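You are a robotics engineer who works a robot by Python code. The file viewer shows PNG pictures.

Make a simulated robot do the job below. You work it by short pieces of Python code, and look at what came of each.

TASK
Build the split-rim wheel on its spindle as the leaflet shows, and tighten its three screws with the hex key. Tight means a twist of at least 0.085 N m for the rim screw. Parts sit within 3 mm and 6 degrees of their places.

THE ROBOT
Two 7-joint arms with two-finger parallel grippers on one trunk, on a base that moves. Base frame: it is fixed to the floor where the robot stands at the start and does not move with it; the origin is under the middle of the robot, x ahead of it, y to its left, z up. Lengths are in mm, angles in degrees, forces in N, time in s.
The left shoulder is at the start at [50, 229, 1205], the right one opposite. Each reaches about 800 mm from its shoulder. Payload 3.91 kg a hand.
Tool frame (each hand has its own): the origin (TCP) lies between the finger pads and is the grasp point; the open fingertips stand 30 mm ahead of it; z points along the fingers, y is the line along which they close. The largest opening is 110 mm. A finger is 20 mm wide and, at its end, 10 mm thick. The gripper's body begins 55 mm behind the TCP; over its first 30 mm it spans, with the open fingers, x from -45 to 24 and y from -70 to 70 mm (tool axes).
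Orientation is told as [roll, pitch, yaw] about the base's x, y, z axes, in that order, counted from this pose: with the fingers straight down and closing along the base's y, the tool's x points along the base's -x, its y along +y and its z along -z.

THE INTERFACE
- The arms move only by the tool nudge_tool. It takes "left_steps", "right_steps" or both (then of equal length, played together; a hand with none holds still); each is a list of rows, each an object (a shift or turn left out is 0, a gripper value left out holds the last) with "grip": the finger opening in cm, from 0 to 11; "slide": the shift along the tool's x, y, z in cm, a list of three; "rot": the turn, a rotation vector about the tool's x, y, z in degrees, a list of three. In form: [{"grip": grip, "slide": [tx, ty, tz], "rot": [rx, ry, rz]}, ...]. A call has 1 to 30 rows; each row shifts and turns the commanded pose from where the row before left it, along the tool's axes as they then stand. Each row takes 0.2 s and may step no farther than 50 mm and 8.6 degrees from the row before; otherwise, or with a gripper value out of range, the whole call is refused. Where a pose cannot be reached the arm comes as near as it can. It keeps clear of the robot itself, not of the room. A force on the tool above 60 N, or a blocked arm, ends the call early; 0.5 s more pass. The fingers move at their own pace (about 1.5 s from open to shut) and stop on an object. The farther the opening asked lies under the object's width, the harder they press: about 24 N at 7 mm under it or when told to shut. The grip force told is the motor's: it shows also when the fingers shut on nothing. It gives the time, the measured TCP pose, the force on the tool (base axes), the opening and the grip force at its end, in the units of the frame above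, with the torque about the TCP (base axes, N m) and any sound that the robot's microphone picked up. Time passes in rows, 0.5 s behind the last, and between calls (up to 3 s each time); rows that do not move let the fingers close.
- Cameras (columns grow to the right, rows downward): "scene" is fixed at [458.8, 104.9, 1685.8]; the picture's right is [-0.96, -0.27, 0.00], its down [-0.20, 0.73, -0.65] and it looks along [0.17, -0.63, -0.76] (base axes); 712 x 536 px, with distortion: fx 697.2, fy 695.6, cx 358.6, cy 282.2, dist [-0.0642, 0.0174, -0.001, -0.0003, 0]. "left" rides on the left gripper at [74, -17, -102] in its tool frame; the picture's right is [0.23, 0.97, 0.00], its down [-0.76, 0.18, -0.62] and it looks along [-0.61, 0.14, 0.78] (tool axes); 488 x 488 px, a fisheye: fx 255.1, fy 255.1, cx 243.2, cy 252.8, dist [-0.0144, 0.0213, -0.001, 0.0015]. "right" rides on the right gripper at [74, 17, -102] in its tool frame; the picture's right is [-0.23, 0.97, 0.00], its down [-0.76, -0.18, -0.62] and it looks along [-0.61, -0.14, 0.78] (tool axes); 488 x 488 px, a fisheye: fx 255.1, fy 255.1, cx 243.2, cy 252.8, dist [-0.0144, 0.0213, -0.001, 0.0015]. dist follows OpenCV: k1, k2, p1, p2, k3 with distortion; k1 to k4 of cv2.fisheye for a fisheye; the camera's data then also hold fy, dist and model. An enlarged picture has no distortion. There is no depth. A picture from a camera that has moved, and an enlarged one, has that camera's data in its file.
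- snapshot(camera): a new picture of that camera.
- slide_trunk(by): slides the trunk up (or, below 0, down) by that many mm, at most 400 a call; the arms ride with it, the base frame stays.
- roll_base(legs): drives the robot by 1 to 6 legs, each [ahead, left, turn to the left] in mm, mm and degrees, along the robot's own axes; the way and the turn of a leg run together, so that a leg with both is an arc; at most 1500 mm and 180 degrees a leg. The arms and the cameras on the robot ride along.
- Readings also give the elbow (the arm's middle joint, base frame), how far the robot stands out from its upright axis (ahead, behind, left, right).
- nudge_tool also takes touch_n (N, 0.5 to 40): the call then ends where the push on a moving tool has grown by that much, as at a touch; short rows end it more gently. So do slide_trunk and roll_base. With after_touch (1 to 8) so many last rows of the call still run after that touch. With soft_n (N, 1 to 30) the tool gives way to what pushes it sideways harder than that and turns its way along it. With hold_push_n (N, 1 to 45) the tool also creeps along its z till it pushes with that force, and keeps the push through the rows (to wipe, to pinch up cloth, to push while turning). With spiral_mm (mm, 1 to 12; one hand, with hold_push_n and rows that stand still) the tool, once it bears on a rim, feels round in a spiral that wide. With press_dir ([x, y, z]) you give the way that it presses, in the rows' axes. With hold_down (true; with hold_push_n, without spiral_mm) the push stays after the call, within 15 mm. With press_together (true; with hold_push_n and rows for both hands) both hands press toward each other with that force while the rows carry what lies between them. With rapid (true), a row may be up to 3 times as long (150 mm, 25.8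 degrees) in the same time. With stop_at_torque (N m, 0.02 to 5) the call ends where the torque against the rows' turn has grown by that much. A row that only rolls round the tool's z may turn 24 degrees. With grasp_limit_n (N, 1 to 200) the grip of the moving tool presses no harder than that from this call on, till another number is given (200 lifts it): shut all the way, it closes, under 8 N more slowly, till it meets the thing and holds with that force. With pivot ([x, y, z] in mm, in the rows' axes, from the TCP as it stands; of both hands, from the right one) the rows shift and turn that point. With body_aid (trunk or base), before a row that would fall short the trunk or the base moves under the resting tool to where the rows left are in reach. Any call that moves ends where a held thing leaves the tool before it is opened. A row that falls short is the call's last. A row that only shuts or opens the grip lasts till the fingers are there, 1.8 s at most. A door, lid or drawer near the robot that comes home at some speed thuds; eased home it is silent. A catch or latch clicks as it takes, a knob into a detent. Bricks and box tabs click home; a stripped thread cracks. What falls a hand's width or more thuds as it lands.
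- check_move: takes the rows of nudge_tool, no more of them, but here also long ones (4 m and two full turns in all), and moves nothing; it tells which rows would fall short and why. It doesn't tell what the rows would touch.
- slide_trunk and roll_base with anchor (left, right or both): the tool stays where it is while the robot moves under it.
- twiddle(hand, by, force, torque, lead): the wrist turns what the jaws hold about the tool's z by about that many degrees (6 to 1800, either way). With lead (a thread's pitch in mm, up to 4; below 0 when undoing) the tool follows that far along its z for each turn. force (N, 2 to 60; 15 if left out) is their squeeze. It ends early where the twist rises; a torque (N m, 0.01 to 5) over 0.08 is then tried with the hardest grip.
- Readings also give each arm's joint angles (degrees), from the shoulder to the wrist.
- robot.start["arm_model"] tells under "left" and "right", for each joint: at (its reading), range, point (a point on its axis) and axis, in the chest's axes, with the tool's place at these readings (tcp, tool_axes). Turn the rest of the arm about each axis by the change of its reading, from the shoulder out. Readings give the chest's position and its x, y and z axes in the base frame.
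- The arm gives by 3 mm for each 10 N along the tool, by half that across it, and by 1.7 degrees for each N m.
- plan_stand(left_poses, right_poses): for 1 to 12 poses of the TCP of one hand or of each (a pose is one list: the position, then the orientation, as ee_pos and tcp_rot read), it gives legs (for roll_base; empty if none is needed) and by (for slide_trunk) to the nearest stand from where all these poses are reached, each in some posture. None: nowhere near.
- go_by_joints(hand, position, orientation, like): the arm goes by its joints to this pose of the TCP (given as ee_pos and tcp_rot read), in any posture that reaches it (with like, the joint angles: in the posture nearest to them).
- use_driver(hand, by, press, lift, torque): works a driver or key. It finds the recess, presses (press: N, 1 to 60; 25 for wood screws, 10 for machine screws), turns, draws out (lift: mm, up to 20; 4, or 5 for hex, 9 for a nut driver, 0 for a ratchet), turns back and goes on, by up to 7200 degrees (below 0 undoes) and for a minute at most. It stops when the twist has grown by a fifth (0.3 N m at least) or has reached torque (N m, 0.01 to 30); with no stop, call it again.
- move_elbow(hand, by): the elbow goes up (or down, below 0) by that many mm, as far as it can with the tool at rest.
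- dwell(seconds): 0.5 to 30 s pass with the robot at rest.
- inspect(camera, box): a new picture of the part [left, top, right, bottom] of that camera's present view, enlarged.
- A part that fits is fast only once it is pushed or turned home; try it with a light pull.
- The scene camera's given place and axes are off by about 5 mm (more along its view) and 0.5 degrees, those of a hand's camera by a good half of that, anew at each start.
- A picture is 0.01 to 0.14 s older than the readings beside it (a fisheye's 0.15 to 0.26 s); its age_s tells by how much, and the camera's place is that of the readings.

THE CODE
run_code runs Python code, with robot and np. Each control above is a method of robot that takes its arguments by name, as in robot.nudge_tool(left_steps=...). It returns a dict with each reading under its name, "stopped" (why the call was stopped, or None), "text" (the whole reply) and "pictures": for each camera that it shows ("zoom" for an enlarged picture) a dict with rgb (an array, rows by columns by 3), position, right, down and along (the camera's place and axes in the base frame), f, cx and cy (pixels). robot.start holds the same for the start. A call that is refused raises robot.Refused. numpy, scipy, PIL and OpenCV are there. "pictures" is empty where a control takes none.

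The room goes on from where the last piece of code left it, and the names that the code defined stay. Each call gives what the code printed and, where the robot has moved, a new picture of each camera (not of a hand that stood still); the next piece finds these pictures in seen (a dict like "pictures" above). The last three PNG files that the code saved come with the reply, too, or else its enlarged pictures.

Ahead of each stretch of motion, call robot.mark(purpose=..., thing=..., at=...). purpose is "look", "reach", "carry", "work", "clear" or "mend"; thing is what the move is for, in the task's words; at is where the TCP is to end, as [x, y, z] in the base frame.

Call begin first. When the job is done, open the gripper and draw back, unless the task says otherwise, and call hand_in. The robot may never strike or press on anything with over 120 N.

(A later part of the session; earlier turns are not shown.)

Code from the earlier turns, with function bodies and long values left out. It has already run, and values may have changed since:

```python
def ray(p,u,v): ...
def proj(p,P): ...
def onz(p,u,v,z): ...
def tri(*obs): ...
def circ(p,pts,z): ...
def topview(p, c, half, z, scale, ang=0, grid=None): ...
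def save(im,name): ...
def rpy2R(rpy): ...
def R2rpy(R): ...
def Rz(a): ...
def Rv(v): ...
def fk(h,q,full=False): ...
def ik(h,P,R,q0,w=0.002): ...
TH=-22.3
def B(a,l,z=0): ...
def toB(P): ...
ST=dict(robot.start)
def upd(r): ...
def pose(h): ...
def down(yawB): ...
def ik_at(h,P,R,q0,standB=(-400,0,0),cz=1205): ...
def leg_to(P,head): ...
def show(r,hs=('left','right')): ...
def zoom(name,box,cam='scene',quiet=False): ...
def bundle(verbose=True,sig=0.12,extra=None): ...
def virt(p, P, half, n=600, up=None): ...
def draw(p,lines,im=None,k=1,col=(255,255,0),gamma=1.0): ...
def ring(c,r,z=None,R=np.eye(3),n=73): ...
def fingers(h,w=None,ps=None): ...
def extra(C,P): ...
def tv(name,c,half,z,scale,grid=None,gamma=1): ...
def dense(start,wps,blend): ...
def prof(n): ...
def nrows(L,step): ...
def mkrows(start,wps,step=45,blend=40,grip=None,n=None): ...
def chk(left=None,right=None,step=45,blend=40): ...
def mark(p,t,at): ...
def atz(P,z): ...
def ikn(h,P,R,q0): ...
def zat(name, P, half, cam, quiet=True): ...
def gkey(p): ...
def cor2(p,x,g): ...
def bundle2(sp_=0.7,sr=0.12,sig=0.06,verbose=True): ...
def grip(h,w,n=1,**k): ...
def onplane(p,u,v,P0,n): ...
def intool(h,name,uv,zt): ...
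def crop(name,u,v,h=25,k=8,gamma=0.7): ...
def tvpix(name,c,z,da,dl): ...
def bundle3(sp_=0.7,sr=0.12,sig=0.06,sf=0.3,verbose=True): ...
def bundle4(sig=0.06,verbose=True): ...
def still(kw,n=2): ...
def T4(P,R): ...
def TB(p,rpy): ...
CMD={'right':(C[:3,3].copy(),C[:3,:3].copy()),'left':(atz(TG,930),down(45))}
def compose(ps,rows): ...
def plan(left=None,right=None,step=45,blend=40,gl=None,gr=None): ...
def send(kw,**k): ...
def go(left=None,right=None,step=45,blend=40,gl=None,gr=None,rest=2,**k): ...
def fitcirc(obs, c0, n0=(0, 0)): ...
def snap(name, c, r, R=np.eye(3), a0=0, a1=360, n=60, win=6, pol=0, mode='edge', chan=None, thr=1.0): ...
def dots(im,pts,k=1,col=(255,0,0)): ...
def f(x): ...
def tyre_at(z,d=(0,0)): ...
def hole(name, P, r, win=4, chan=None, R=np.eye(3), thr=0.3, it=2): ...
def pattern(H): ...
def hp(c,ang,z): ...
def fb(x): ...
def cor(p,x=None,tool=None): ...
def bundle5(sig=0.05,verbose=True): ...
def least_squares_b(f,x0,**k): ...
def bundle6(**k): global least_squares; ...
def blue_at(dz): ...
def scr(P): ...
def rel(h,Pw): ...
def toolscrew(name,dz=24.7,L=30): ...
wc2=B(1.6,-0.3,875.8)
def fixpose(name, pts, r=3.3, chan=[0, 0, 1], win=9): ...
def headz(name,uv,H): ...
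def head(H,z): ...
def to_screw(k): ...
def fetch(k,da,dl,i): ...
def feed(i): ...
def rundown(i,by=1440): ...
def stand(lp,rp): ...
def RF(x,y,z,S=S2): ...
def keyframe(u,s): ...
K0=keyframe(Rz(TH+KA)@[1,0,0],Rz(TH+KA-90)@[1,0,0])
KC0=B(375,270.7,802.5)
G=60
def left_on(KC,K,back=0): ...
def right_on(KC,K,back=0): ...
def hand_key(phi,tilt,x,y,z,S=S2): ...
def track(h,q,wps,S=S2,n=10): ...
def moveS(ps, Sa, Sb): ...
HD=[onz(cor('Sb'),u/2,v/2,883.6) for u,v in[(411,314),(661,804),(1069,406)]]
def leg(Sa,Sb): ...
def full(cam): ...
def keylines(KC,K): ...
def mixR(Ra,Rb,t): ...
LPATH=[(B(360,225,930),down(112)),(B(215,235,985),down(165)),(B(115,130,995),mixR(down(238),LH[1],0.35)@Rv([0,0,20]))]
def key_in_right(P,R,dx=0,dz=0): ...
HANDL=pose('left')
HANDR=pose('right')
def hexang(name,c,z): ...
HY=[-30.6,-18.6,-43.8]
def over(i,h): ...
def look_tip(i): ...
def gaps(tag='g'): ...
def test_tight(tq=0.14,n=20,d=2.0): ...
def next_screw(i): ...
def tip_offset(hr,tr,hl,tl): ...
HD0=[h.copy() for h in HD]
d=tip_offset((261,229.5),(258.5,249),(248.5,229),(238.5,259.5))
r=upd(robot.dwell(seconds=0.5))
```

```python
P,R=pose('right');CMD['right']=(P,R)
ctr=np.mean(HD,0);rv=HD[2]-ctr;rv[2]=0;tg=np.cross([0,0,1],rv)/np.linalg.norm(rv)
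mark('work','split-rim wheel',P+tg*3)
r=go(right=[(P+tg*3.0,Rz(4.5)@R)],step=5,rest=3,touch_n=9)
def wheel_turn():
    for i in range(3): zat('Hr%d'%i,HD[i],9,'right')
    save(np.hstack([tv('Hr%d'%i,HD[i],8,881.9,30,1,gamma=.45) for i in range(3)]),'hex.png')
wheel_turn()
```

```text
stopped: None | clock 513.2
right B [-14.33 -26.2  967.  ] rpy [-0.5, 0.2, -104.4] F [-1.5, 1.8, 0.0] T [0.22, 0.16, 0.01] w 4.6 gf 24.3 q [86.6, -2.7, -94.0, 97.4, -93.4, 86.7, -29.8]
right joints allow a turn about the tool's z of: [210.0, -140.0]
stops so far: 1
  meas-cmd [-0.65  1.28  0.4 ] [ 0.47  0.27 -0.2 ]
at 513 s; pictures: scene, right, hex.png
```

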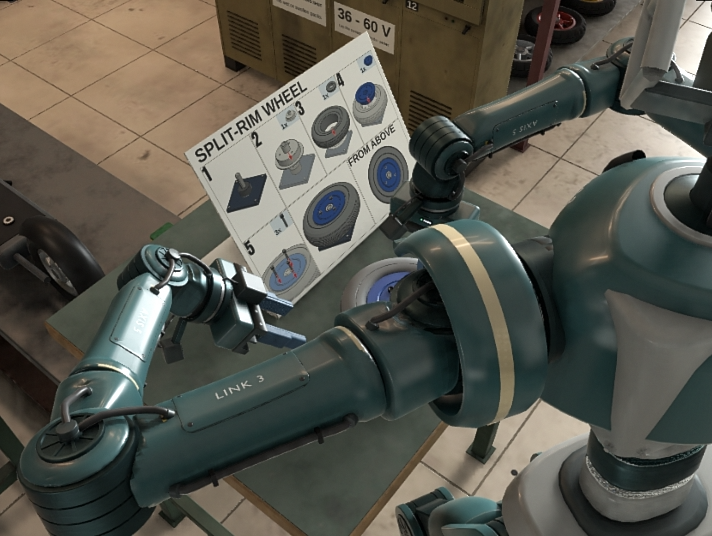

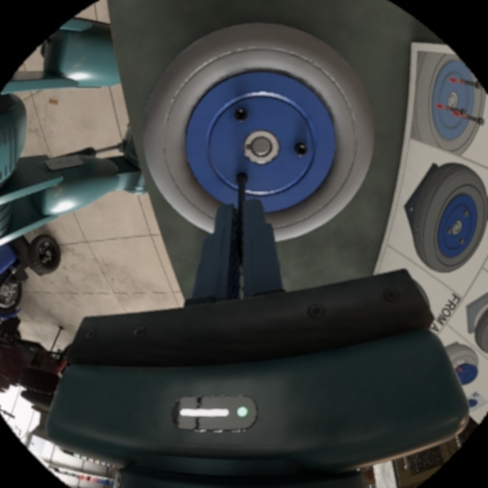

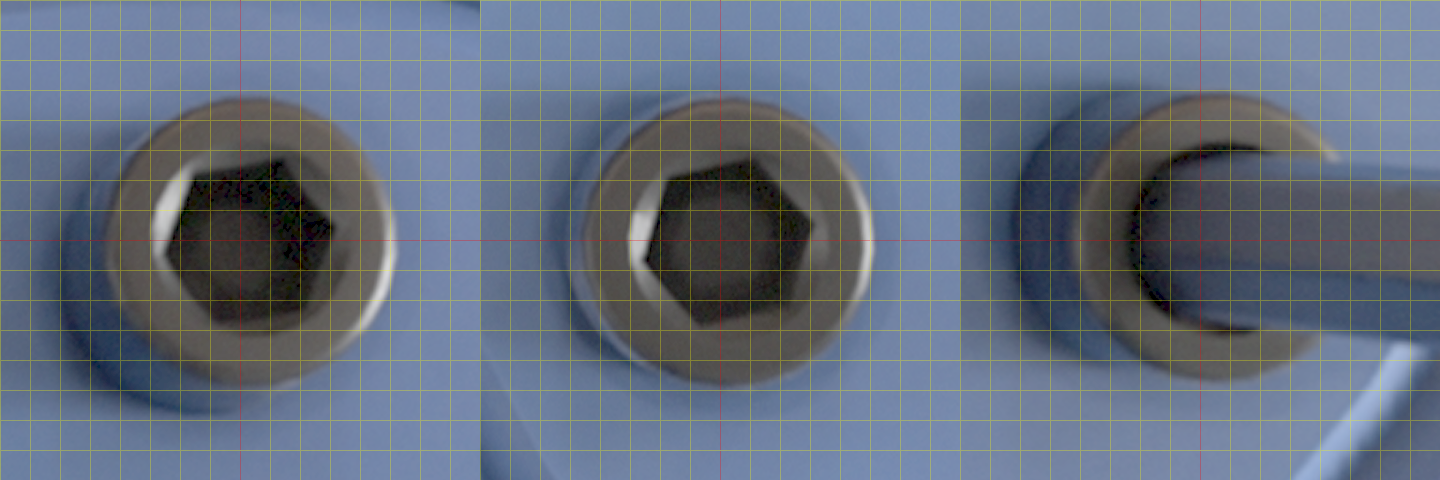

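```python
Pc,Rc_=CMD['right']
r=go(right=[(Pc+tg*3.0,Rz(0.5)@Rc_)],step=1.2,rest=3,touch_n=6)
wheel_turn()
```

```text
stopped: None | clock 515.0
right B [-12.17 -27.26 965.7 ] rpy [-0.8, -0.1, -103.8] F [-2.4, 3.2, 0.5] T [0.26, 0.23, 0.0] w 4.6 gf 24.6 q [86.7, -2.9, -94.1, 96.8, -93.2, 86.9, -30.9]
right joints allow a turn about the tool's z of: [210.0, -140.0]
stops so far: 1
  meas-cmd [-0.94  1.95 -0.9 ] [ 0.12  0.52 -0.1 ]
at 515 s; pictures: scene, hex.png
```

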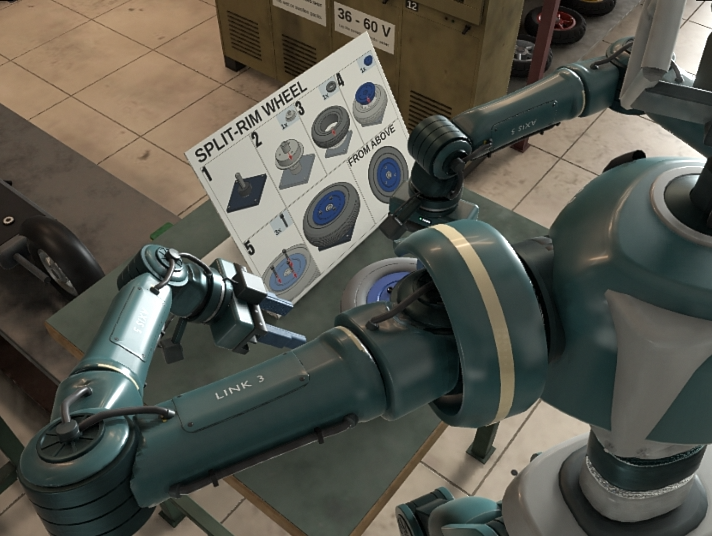

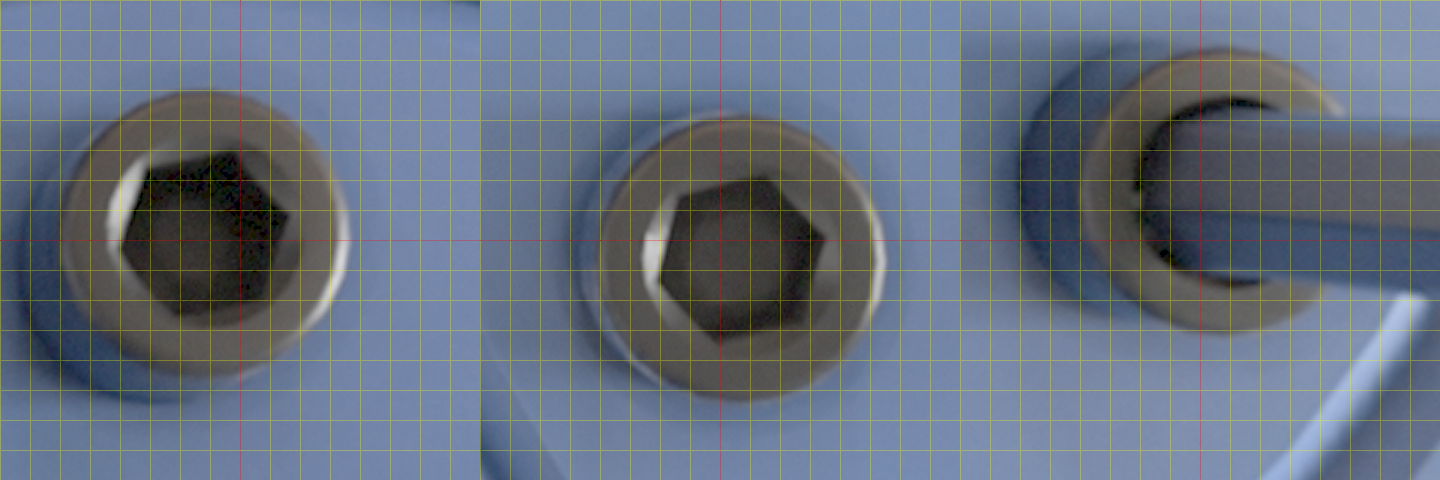

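```python
P,R=pose('right');Pc,Rc_=CMD['right']
mark('carry','hex key',HANDR[0])
r=go(right=[(Pc-tg*3.6+[0,0,1],Rc_),(Pc-tg*3.6+[0,0,18],Rc_)],step=7,blend=1.5,rest=0)
CMD['right']=pose('right');CMD['left']=pose('left')
Pl,Rl=HANDL
r=go(right=[(CMD['right'][0]+[0,0,30],mixR(CMD['right'][1],HANDR[1],0.15)),HANDR],left=[(Pl+Rl@[0,0,-70]+[0,0,-15],Rl),(Pl+Rl@[0,0,-32],Rl)],step=34,blend=30,gl=22,rest=3)
P,R=pose('right');k1,k2=key_in_right(P,R)
zat('Hd',P+R@[0,0,60],30,'right');zat('He',P+R@[0,0,50],50,'scene');zat('Hf',P+R@[0,0,55],40,'left')
save(np.hstack([draw('Hd',keylines(k1,k2),gamma=.5,k=2),draw('He',keylines(k1,k2)+fingers('right')+fingers('left'),gamma=.5,k=2)[:976,200:1200]]),'key1.png')
save(draw('Hf',keylines(k1,k2)+fingers('right'),gamma=.5,k=2),'key2.png')
```

```text
stopped: None | clock 516.5
right B [-13.93 -27.44 985.1 ] rpy [0.0, -0.5, -104.0] F [-0.2, 0.6, -0.5] T [0.0, 0.0, -0.01] w 4.6 gf 24.5 q [88.5, -2.8, -92.4, 98.0, -92.0, 88.4, -29.7]
right joints allow a turn about the tool's z of: [200.0, -140.0]
stops so far: 1
  meas-cmd [ 0.24 -0.31  0.5 ] [-0.15 -0.33 -0.3 ]
stopped: None | clock 520.2
left B [ 107.19    3.76 1017.  ] rpy [-0.1, -44.5, -144.1] F [-0.1, 0.1, -0.1] T [-0.03, 0.04, -0.03] w 21.7 gf 0.0 q [85.4, 69.6, -92.2, 111.9, -56.2, 57.2, 119.6]
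right B [  63.62  -63.94 1010.9 ] rpy [45.5, 0.2, -54.1] F [-0.4, 0.5, -0.4] T [-0.02, -0.02, 0.02] w 4.6 gf 24.0 q [75.0, 19.4, -81.8, 101.2, -93.8, 51.0, -103.0]
left joints allow a turn about the tool's z of: [300.0, -50.0]
right joints allow a turn about the tool's z of: [280.0, -60.0]
stops so far: 1
  meas-cmd [ 0.59  0.67 -0.32] [0. 0. 0.]
  meas-cmd [ 0.14  0.71 -2.1 ] [ 0.04  0.45 -0.  ]
at 520 s; pictures: scene, right, left, key1.png, key2.png
```

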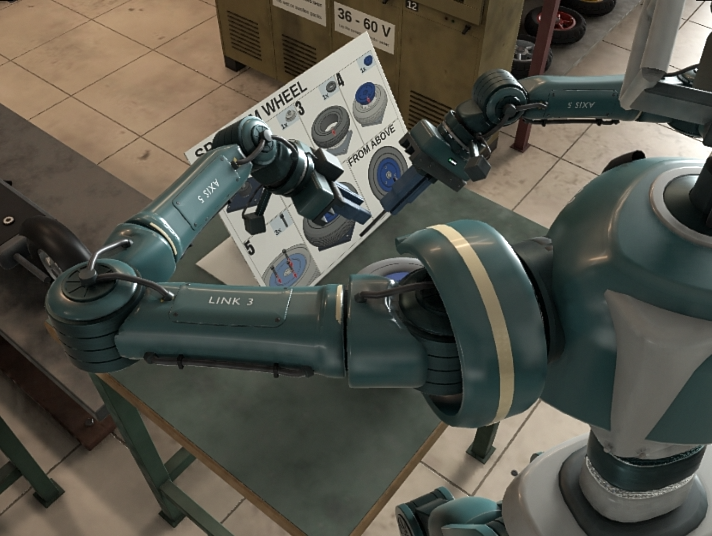

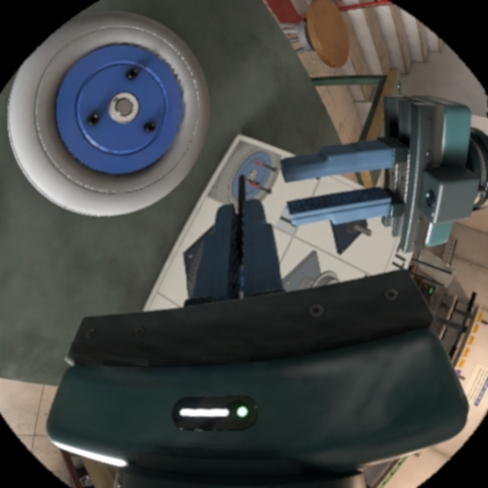

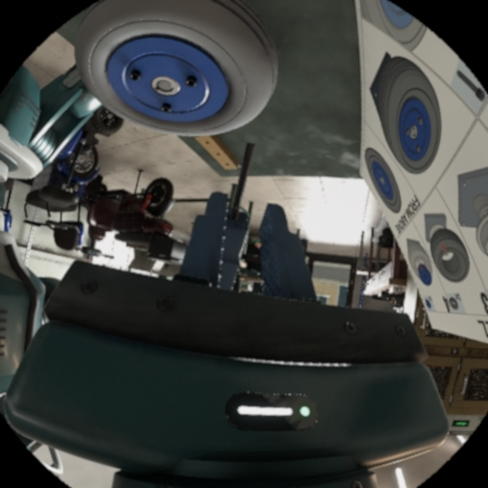

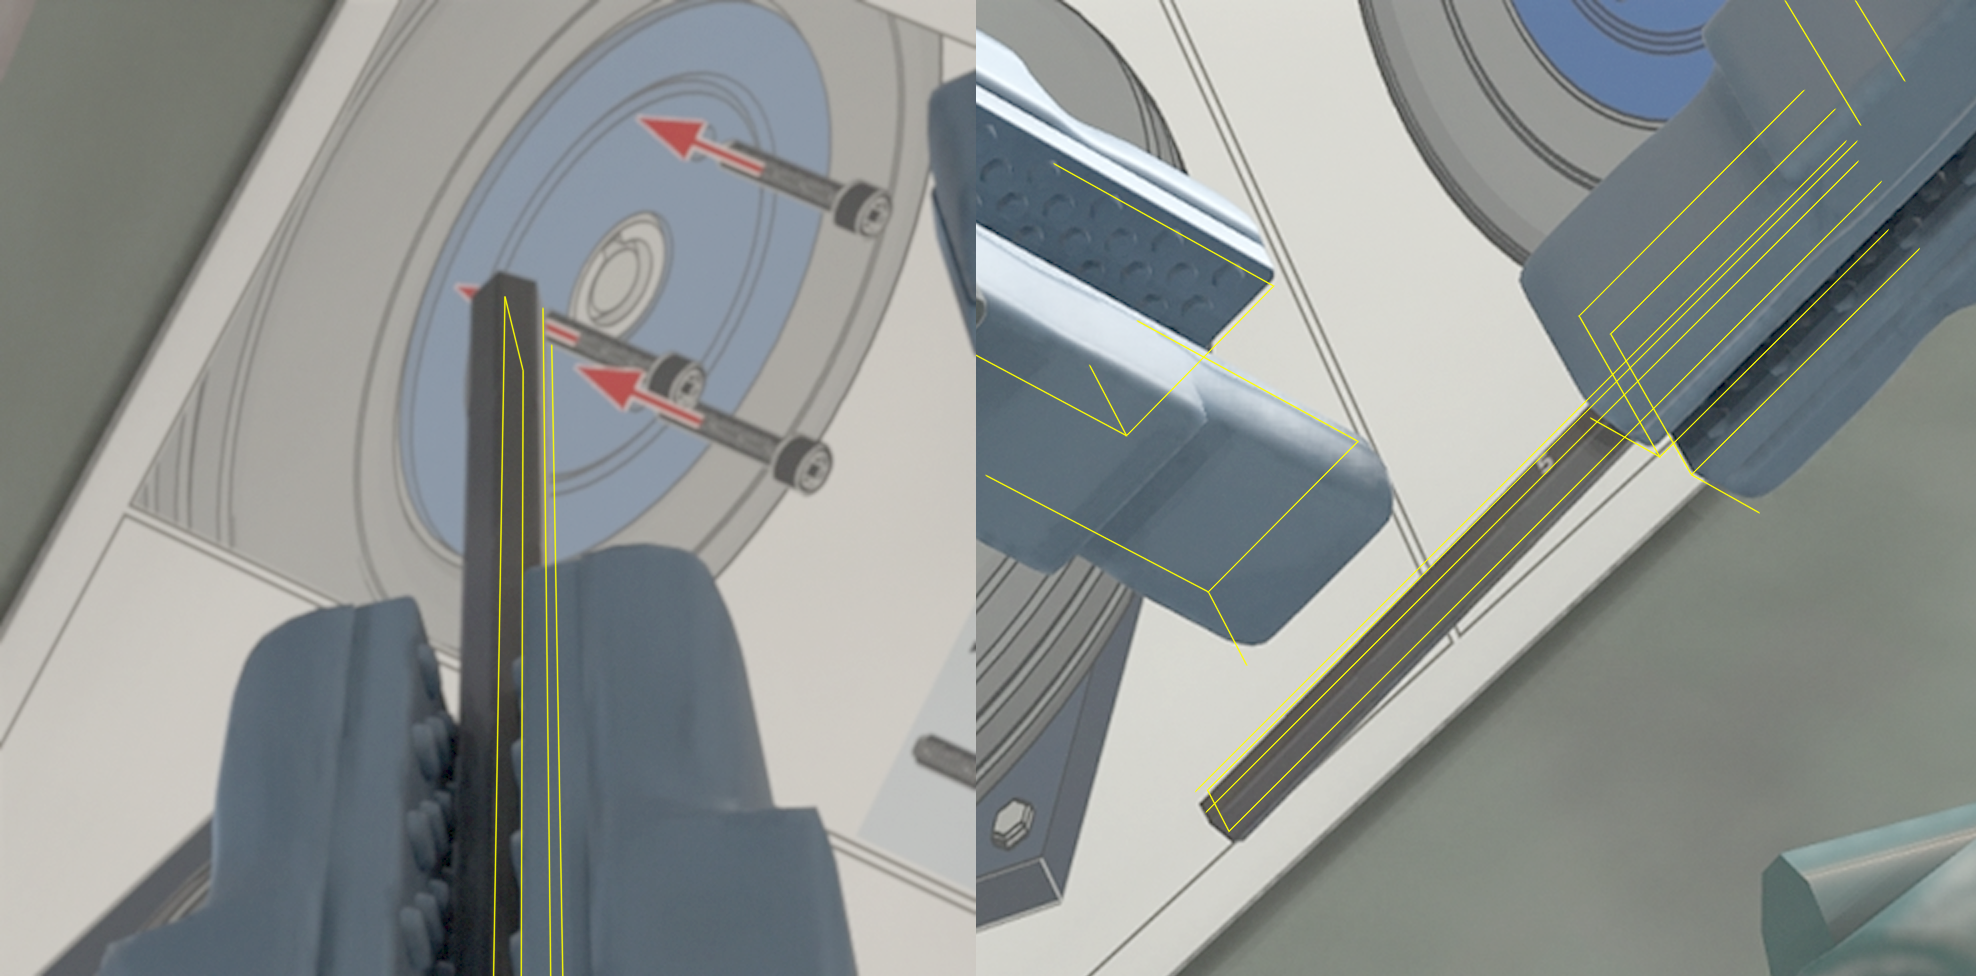

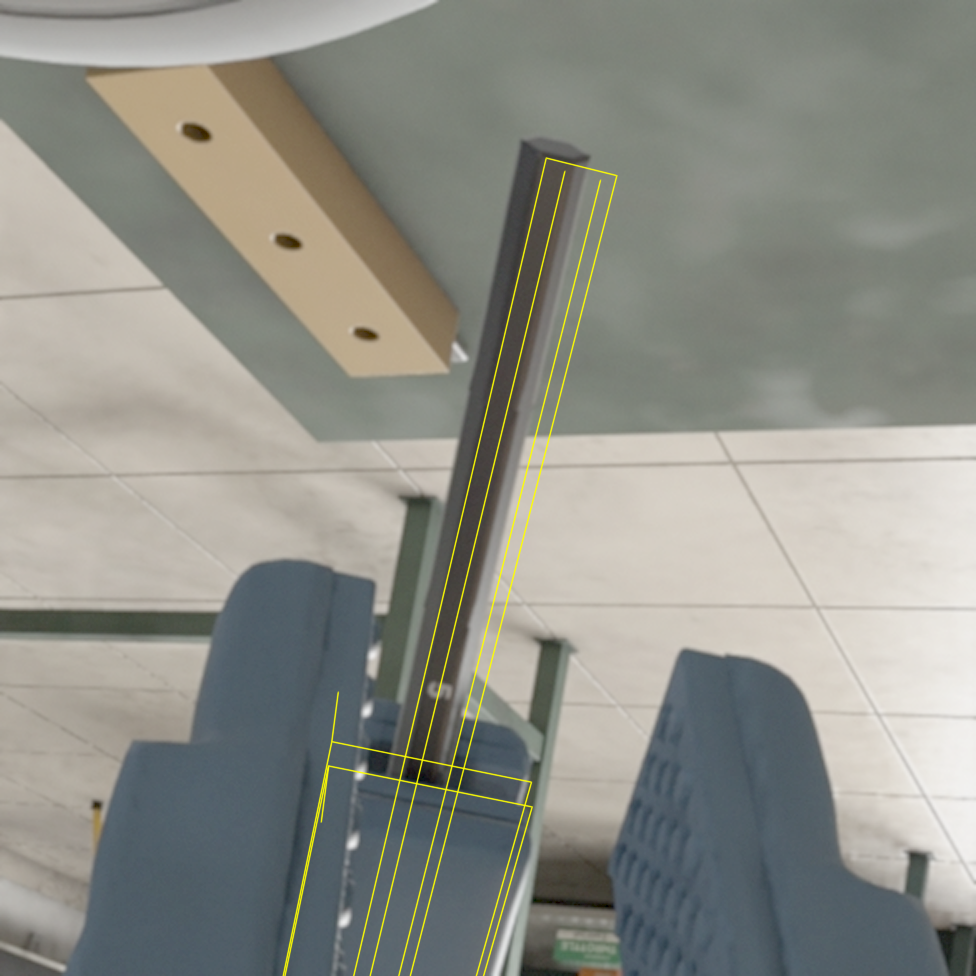

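```python
P,R=pose('right');Rk=R@Rv([0,1.4,0]);k1=P+R@[-0.3,0,-5];k2=np.array([Rk[:,2],-Rk[:,0],np.cross(Rk[:,2],-Rk[:,0])]).T
tP,tR=left_on(k1,k2,-1.2)
mark('reach','hex key',tP)
r=go(left=[(rel('left',tP),tR)],step=12,rest=3)
Pl,Rl=pose('left')
zat('Hd',P+R@[0,0,55],26,'right');zat('Hf',Pl+Rl@[5,0,28],35,'left')
save(np.hstack([draw('Hd',keylines(k1,k2)+fingers('left'),gamma=.5,k=2),draw('Hf',keylines(Pl+Rl@[-G,0,26.6],Rl),gamma=.5,k=2)]),'key1.png')
```

```text
stopped: None | clock 521.9
left B [ 92.7  -16.24 991.4 ] rpy [-1.5, -44.5, -142.4] F [0.0, -0.6, 0.1] T [-0.02, 0.01, 0.01] w 21.7 gf 0.2 q [82.7, 66.5, -94.0, 112.8, -59.4, 52.1, 122.6]
left joints allow a turn about the tool's z of: [300.0, -50.0]
stops so far: 1
  meas-cmd [ 0.22 -1.46 -0.26] [-0.08 -0.08 -0.35]
at 522 s; pictures: scene, left, key1.png
```

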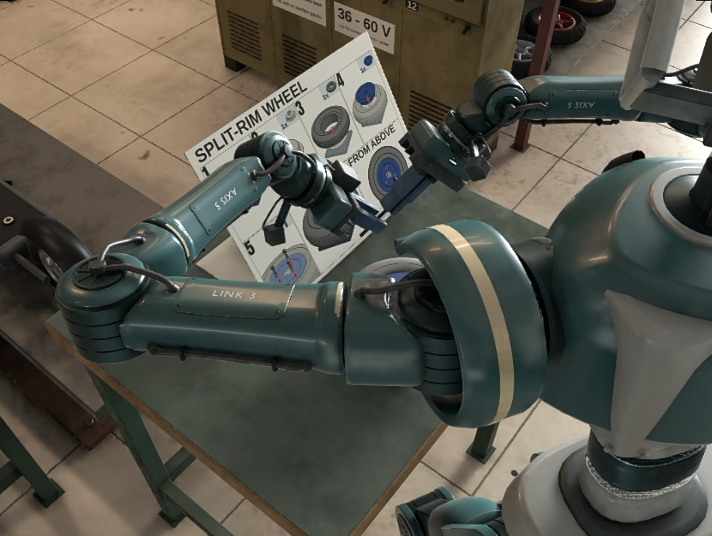

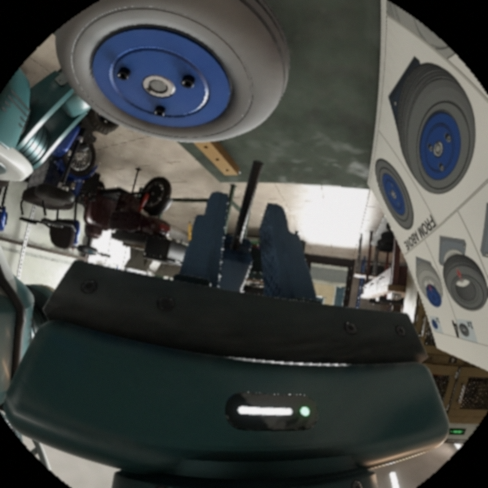

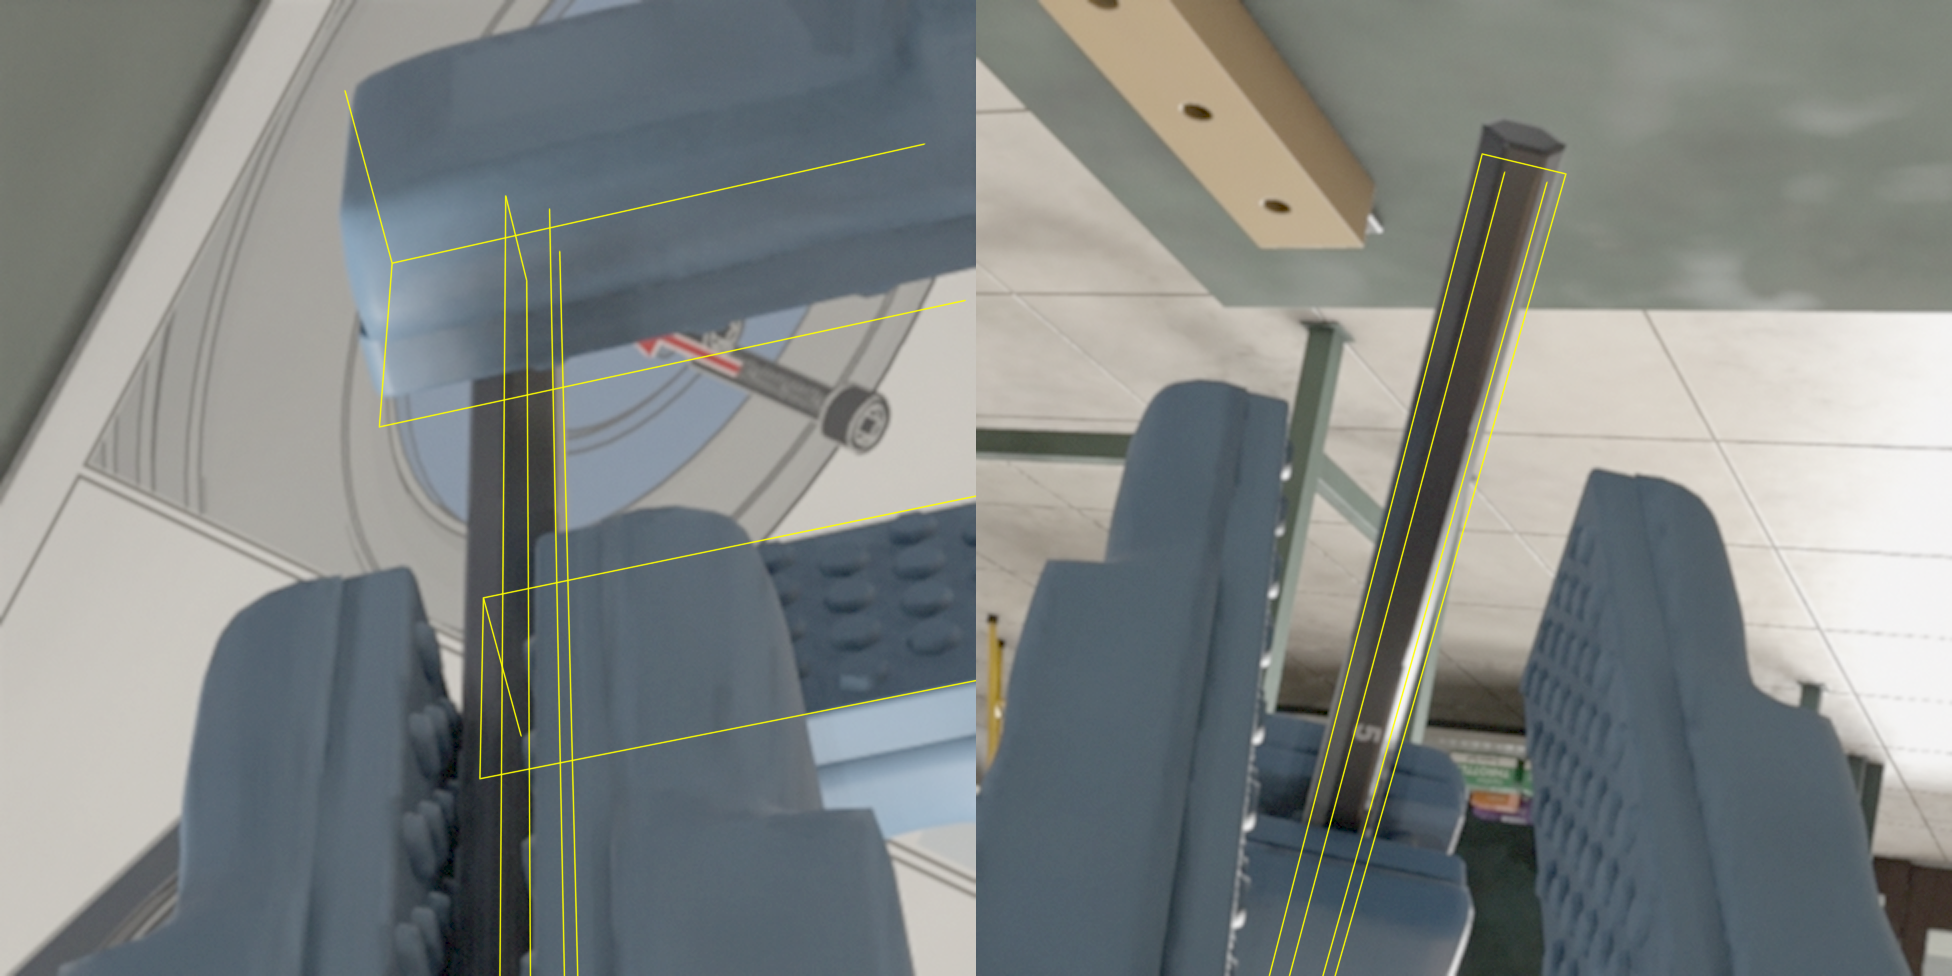

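```python
r=grip('left',0)
assert 3<ST['left_grip_width']<6.5
Pc,Rc_=CMD['right'];RB=(Pc+Rc_@[0,0,-110],Rc_)
mark('clear','hex key',RB[0])
r=send({'right_steps':[{'grip':2.6}]})
r=go(right=[RB],step=32,rest=1)
P,R=pose('left');KC=P+R@[-G+1.5,0,26]
zat('Ha',KC+R@[40,8,0],50,'right');zat('Hc',KC+R@[30,8,0],70,'scene')
save(np.hstack([draw('Ha',keylines(KC,R),gamma=.5,k=2),draw('Hc',keylines(KC,R),gamma=.5,k=2)[:976,200:1200]]),'key1.png')
```

```text
stopped: None | clock 522.7
left B [ 92.4  -16.04 991.5 ] rpy [-1.5, -44.6, -141.9] F [-0.6, -0.2, 0.1] T [0.01, 0.0, -0.05] w 4.7 gf 24.0 q [82.8, 66.7, -94.1, 113.1, -59.7, 51.7, 123.2]
left joints allow a turn about the tool's z of: [300.0, -50.0]
stops so far: 1
stopped: None | clock 523.5
right B [  63.94  -63.92 1011.  ] rpy [45.5, 0.2, -53.7] F [-0.3, -0.4, 0.0] T [0.01, -0.05, 0.0] w 25.7 gf 0.1 q [74.9, 19.3, -81.7, 100.9, -93.3, 51.2, -103.9]
right joints allow a turn about the tool's z of: [280.0, -60.0]
stops so far: 1
  meas-cmd [ 0.46  0.73 -2.  ] [0.04 0.45 0.4 ]
stopped: None | clock 525.6
right B [  23.59 -131.05 1088.6 ] rpy [45.7, 0.1, -53.9] F [-0.1, -0.5, -0.3] T [0.03, 0.02, 0.05] w 25.7 gf 0.0 q [79.1, 32.5, -73.8, 109.6, -82.4, 58.8, -107.7]
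right joints allow a turn about the tool's z of: [360.0, -60.0]
stops so far: 1
  meas-cmd [ 1.83  0.37 -1.23] [0.16 0.26 0.2 ]
at 526 s; pictures: scene, right, left, key1.png
```

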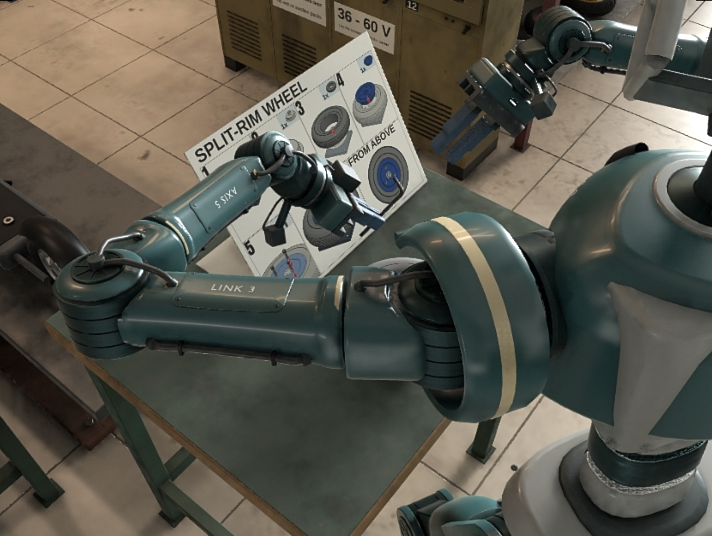

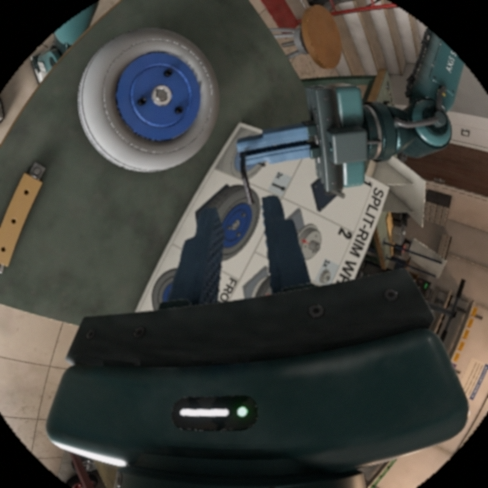

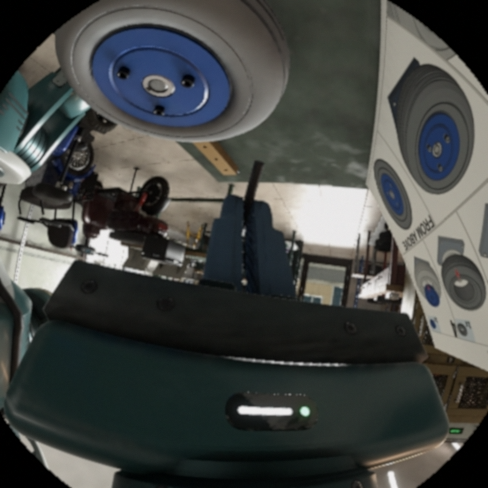

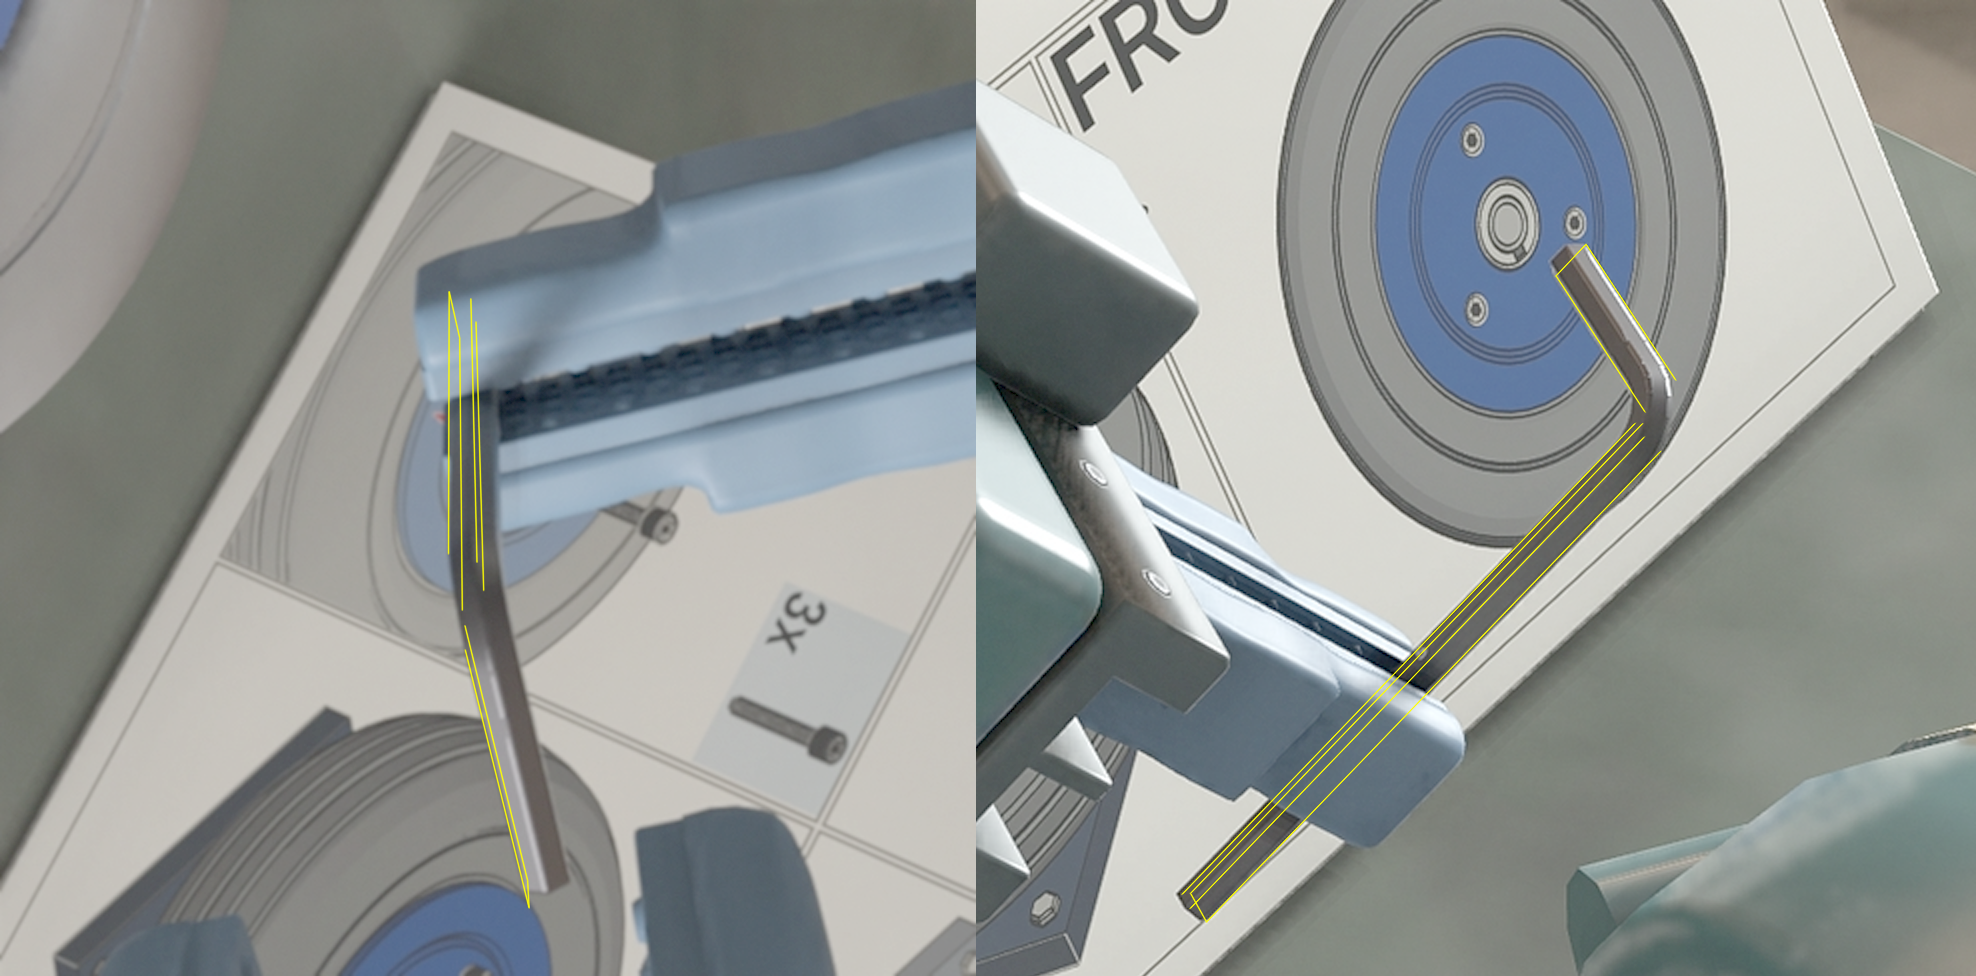

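```python
CMD['left']=pose('left')
gP,gR=left_on(KC0,K0);gP=gP-K0[:,0]*1.5
kw=plan(left=LPATH[::-1]+[(atz(gP,885),gR),(atz(gP,838),gR)],step=46,blend=45);t=robot.check_move(**kw)['text'];print(len(kw['left_steps']),t)
assert 'every row' in t
mark('carry','hex key',gP)
r=send(kw)
r=send({'left_steps':[{'slide':[0,0,0.15]}]*8},touch_n=2.5)
```

```text
24 every row is in reach
stopped: None | clock 530.8
left B [386.7  214.04 841.4 ] rpy [0.1, -0.1, 79.9] F [0.7, 0.7, -0.8] T [0.0, -0.03, -0.04] w 4.7 gf 23.8 q [73.0, 47.6, -96.4, 36.9, -81.6, 69.7, -57.2]
left joints allow a turn about the tool's z of: [110.0, -230.0]
stops so far: 1
  meas-cmd [-0.76  0.5   3.4 ] [ 0.08  0.12 -0.1 ]
stopped: stopped in row 8 (left hand): the force on the tool changed by as much as was asked; the commanded pose now lies on the row's line, as far along as the tool got | clock 533.0
left B [388.42 215.4  829.7 ] rpy [0.1, -0.2, 79.9] F [-0.2, 0.0, 0.1] T [-0.01, 0.02, 0.02] w 4.7 gf 24.0 q [71.6, 45.9, -95.9, 33.7, -81.0, 68.9, -58.8]
left joints allow a turn about the tool's z of: [110.0, -230.0]
stops so far: 1
stopped in row 8 (left hand): the force on the tool changed by as much as was asked; the commanded pose now lies on the row's line, as far along as the tool got
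  meas-cmd [0.95 1.85 3.7 ] [ 0.17  0.14 -0.1 ]
  CMD reset
at 533 s; pictures: scene, left
```

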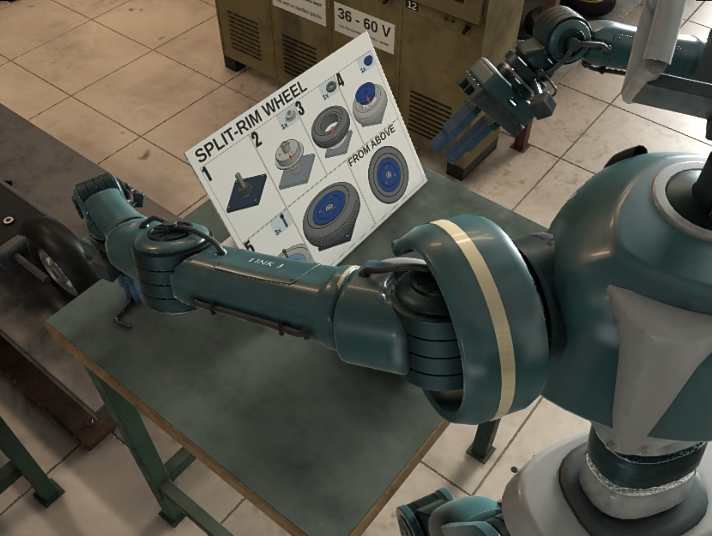

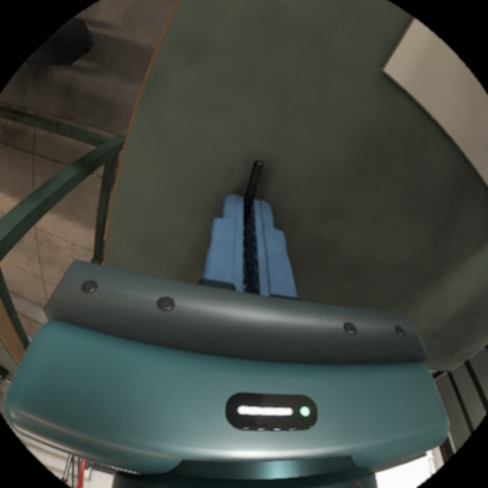

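```python
P,R=CMD['left'];END=B(300,270,980)
mark('clear','hex key',END)
r=send({'left_steps':[{'grip':2.4}]})
r=go(left=[(P+[0,0,70],R),(END,R)],step=36,blend=40,rest=2)
zat('Kend',KC0+K0@[45,8,0],62,'scene');zat('Kend2',KC0+K0@[45,8,0],62,'left')
zat('Wend',atz(wc2,870),105,'right')
for i in range(3): zat('Hr%d'%i,HD[i],9,'right')
save(np.hstack([draw('Kend',keylines(KC0,K0),gamma=.6)[:488],draw('Kend2',keylines(KC0,K0),gamma=.6)]),'key1.png')
save(draw('Wend',[],gamma=.8,k=2),'wheel.png')
save(np.hstack([tv('Hr%d'%i,HD[i],8,881.9,30,1,gamma=.45) for i in range(3)]),'hex.png')
```

```text
stopped: None | clock 533.6
left B [388.21 215.1  829.8 ] rpy [0.1, -0.2, 79.9] F [-0.4, 0.2, 0.2] T [-0.02, 0.0, -0.01] w 23.9 gf 0.1 q [71.6, 46.0, -96.0, 33.9, -81.0, 68.9, -58.7]
left joints allow a turn about the tool's z of: [110.0, -230.0]
stops so far: 1
  meas-cmd [-0.2 -0.3  0.1] [0. 0. 0.]
stopped: None | clock 535.9
left B [299.04 270.72 979.4 ] rpy [0.1, -0.1, 79.9] F [-0.1, 0.3, 1.2] T [-0.01, -0.01, 0.01] w 23.9 gf 0.0 q [88.9, 78.3, -94.3, 83.6, -89.7, 84.8, -40.4]
left joints allow a turn about the tool's z of: [130.0, -210.0]
stops so far: 1
  meas-cmd [-0.96  0.72 -0.6 ] [-0.1  -0.02  0.  ]
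at 536 s; pictures: scene, left, key1.png, wheel.png, hex.png
```

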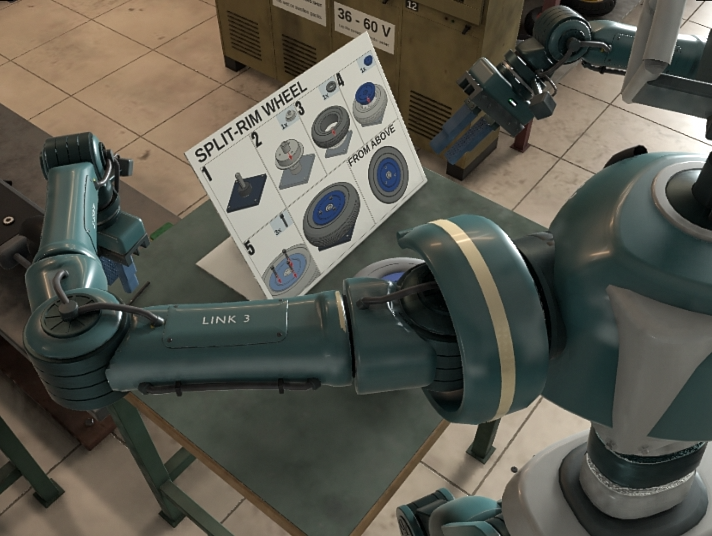

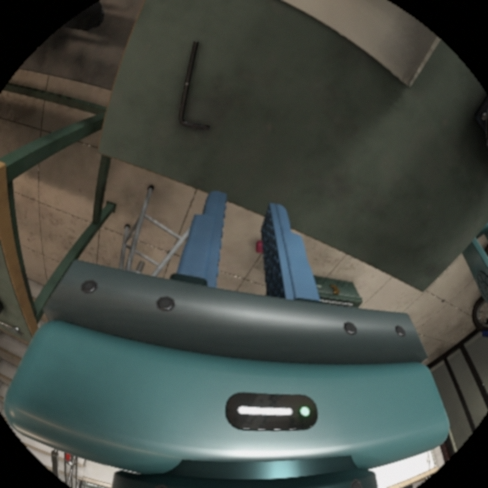

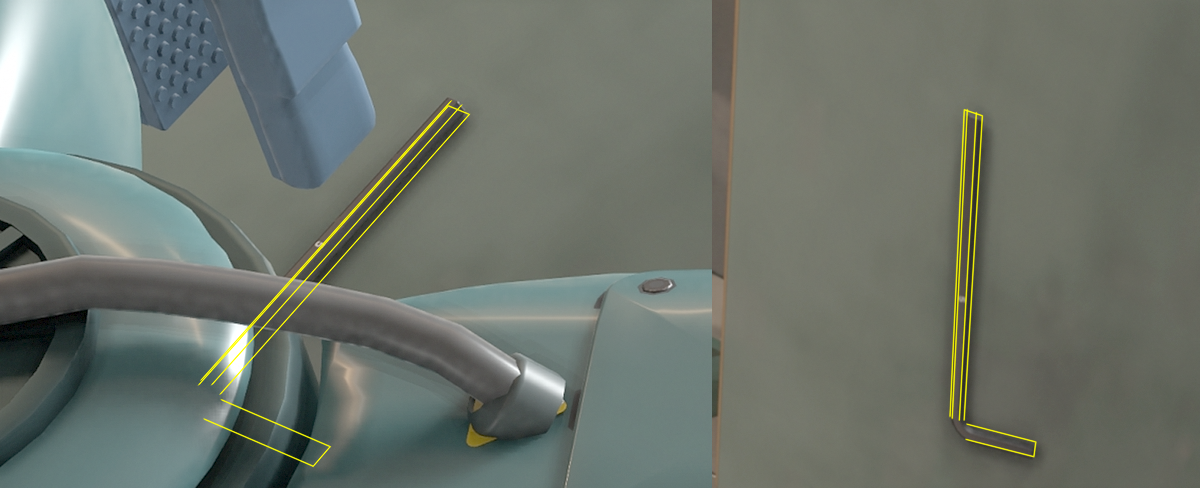

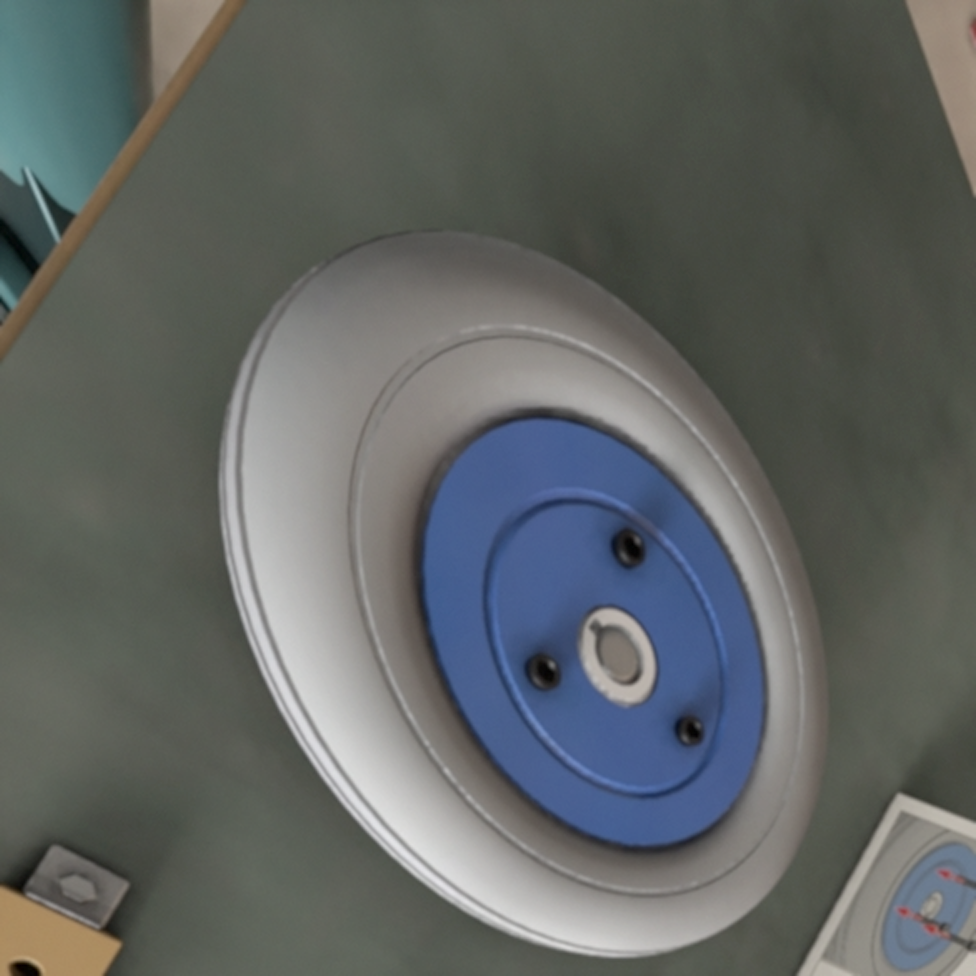

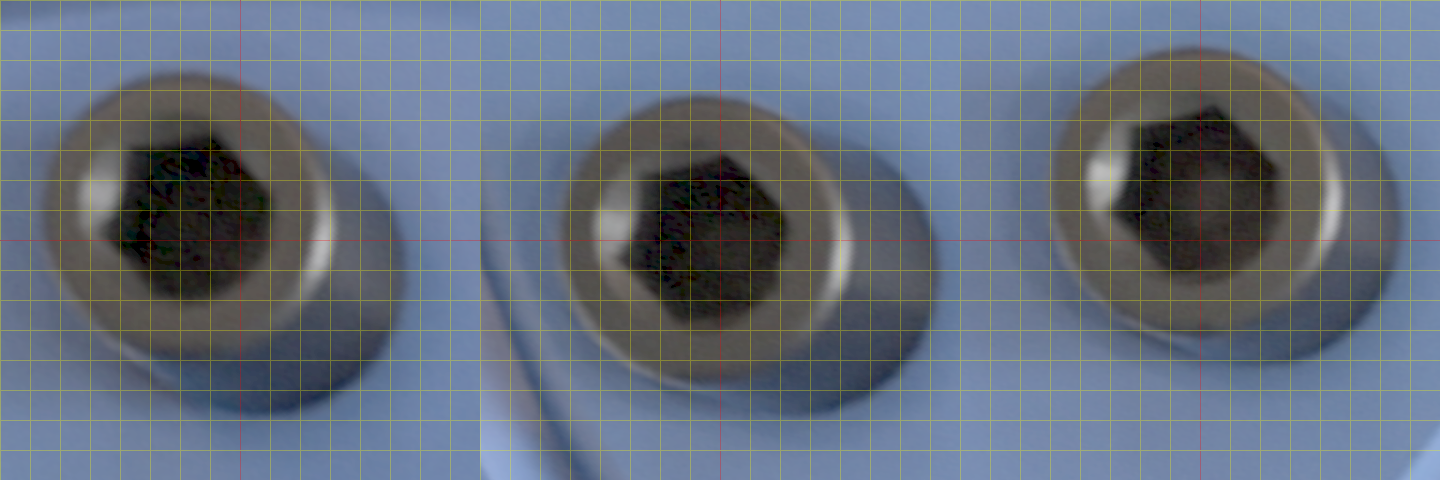

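Request:
hand_in()

```text
Handed in.
```

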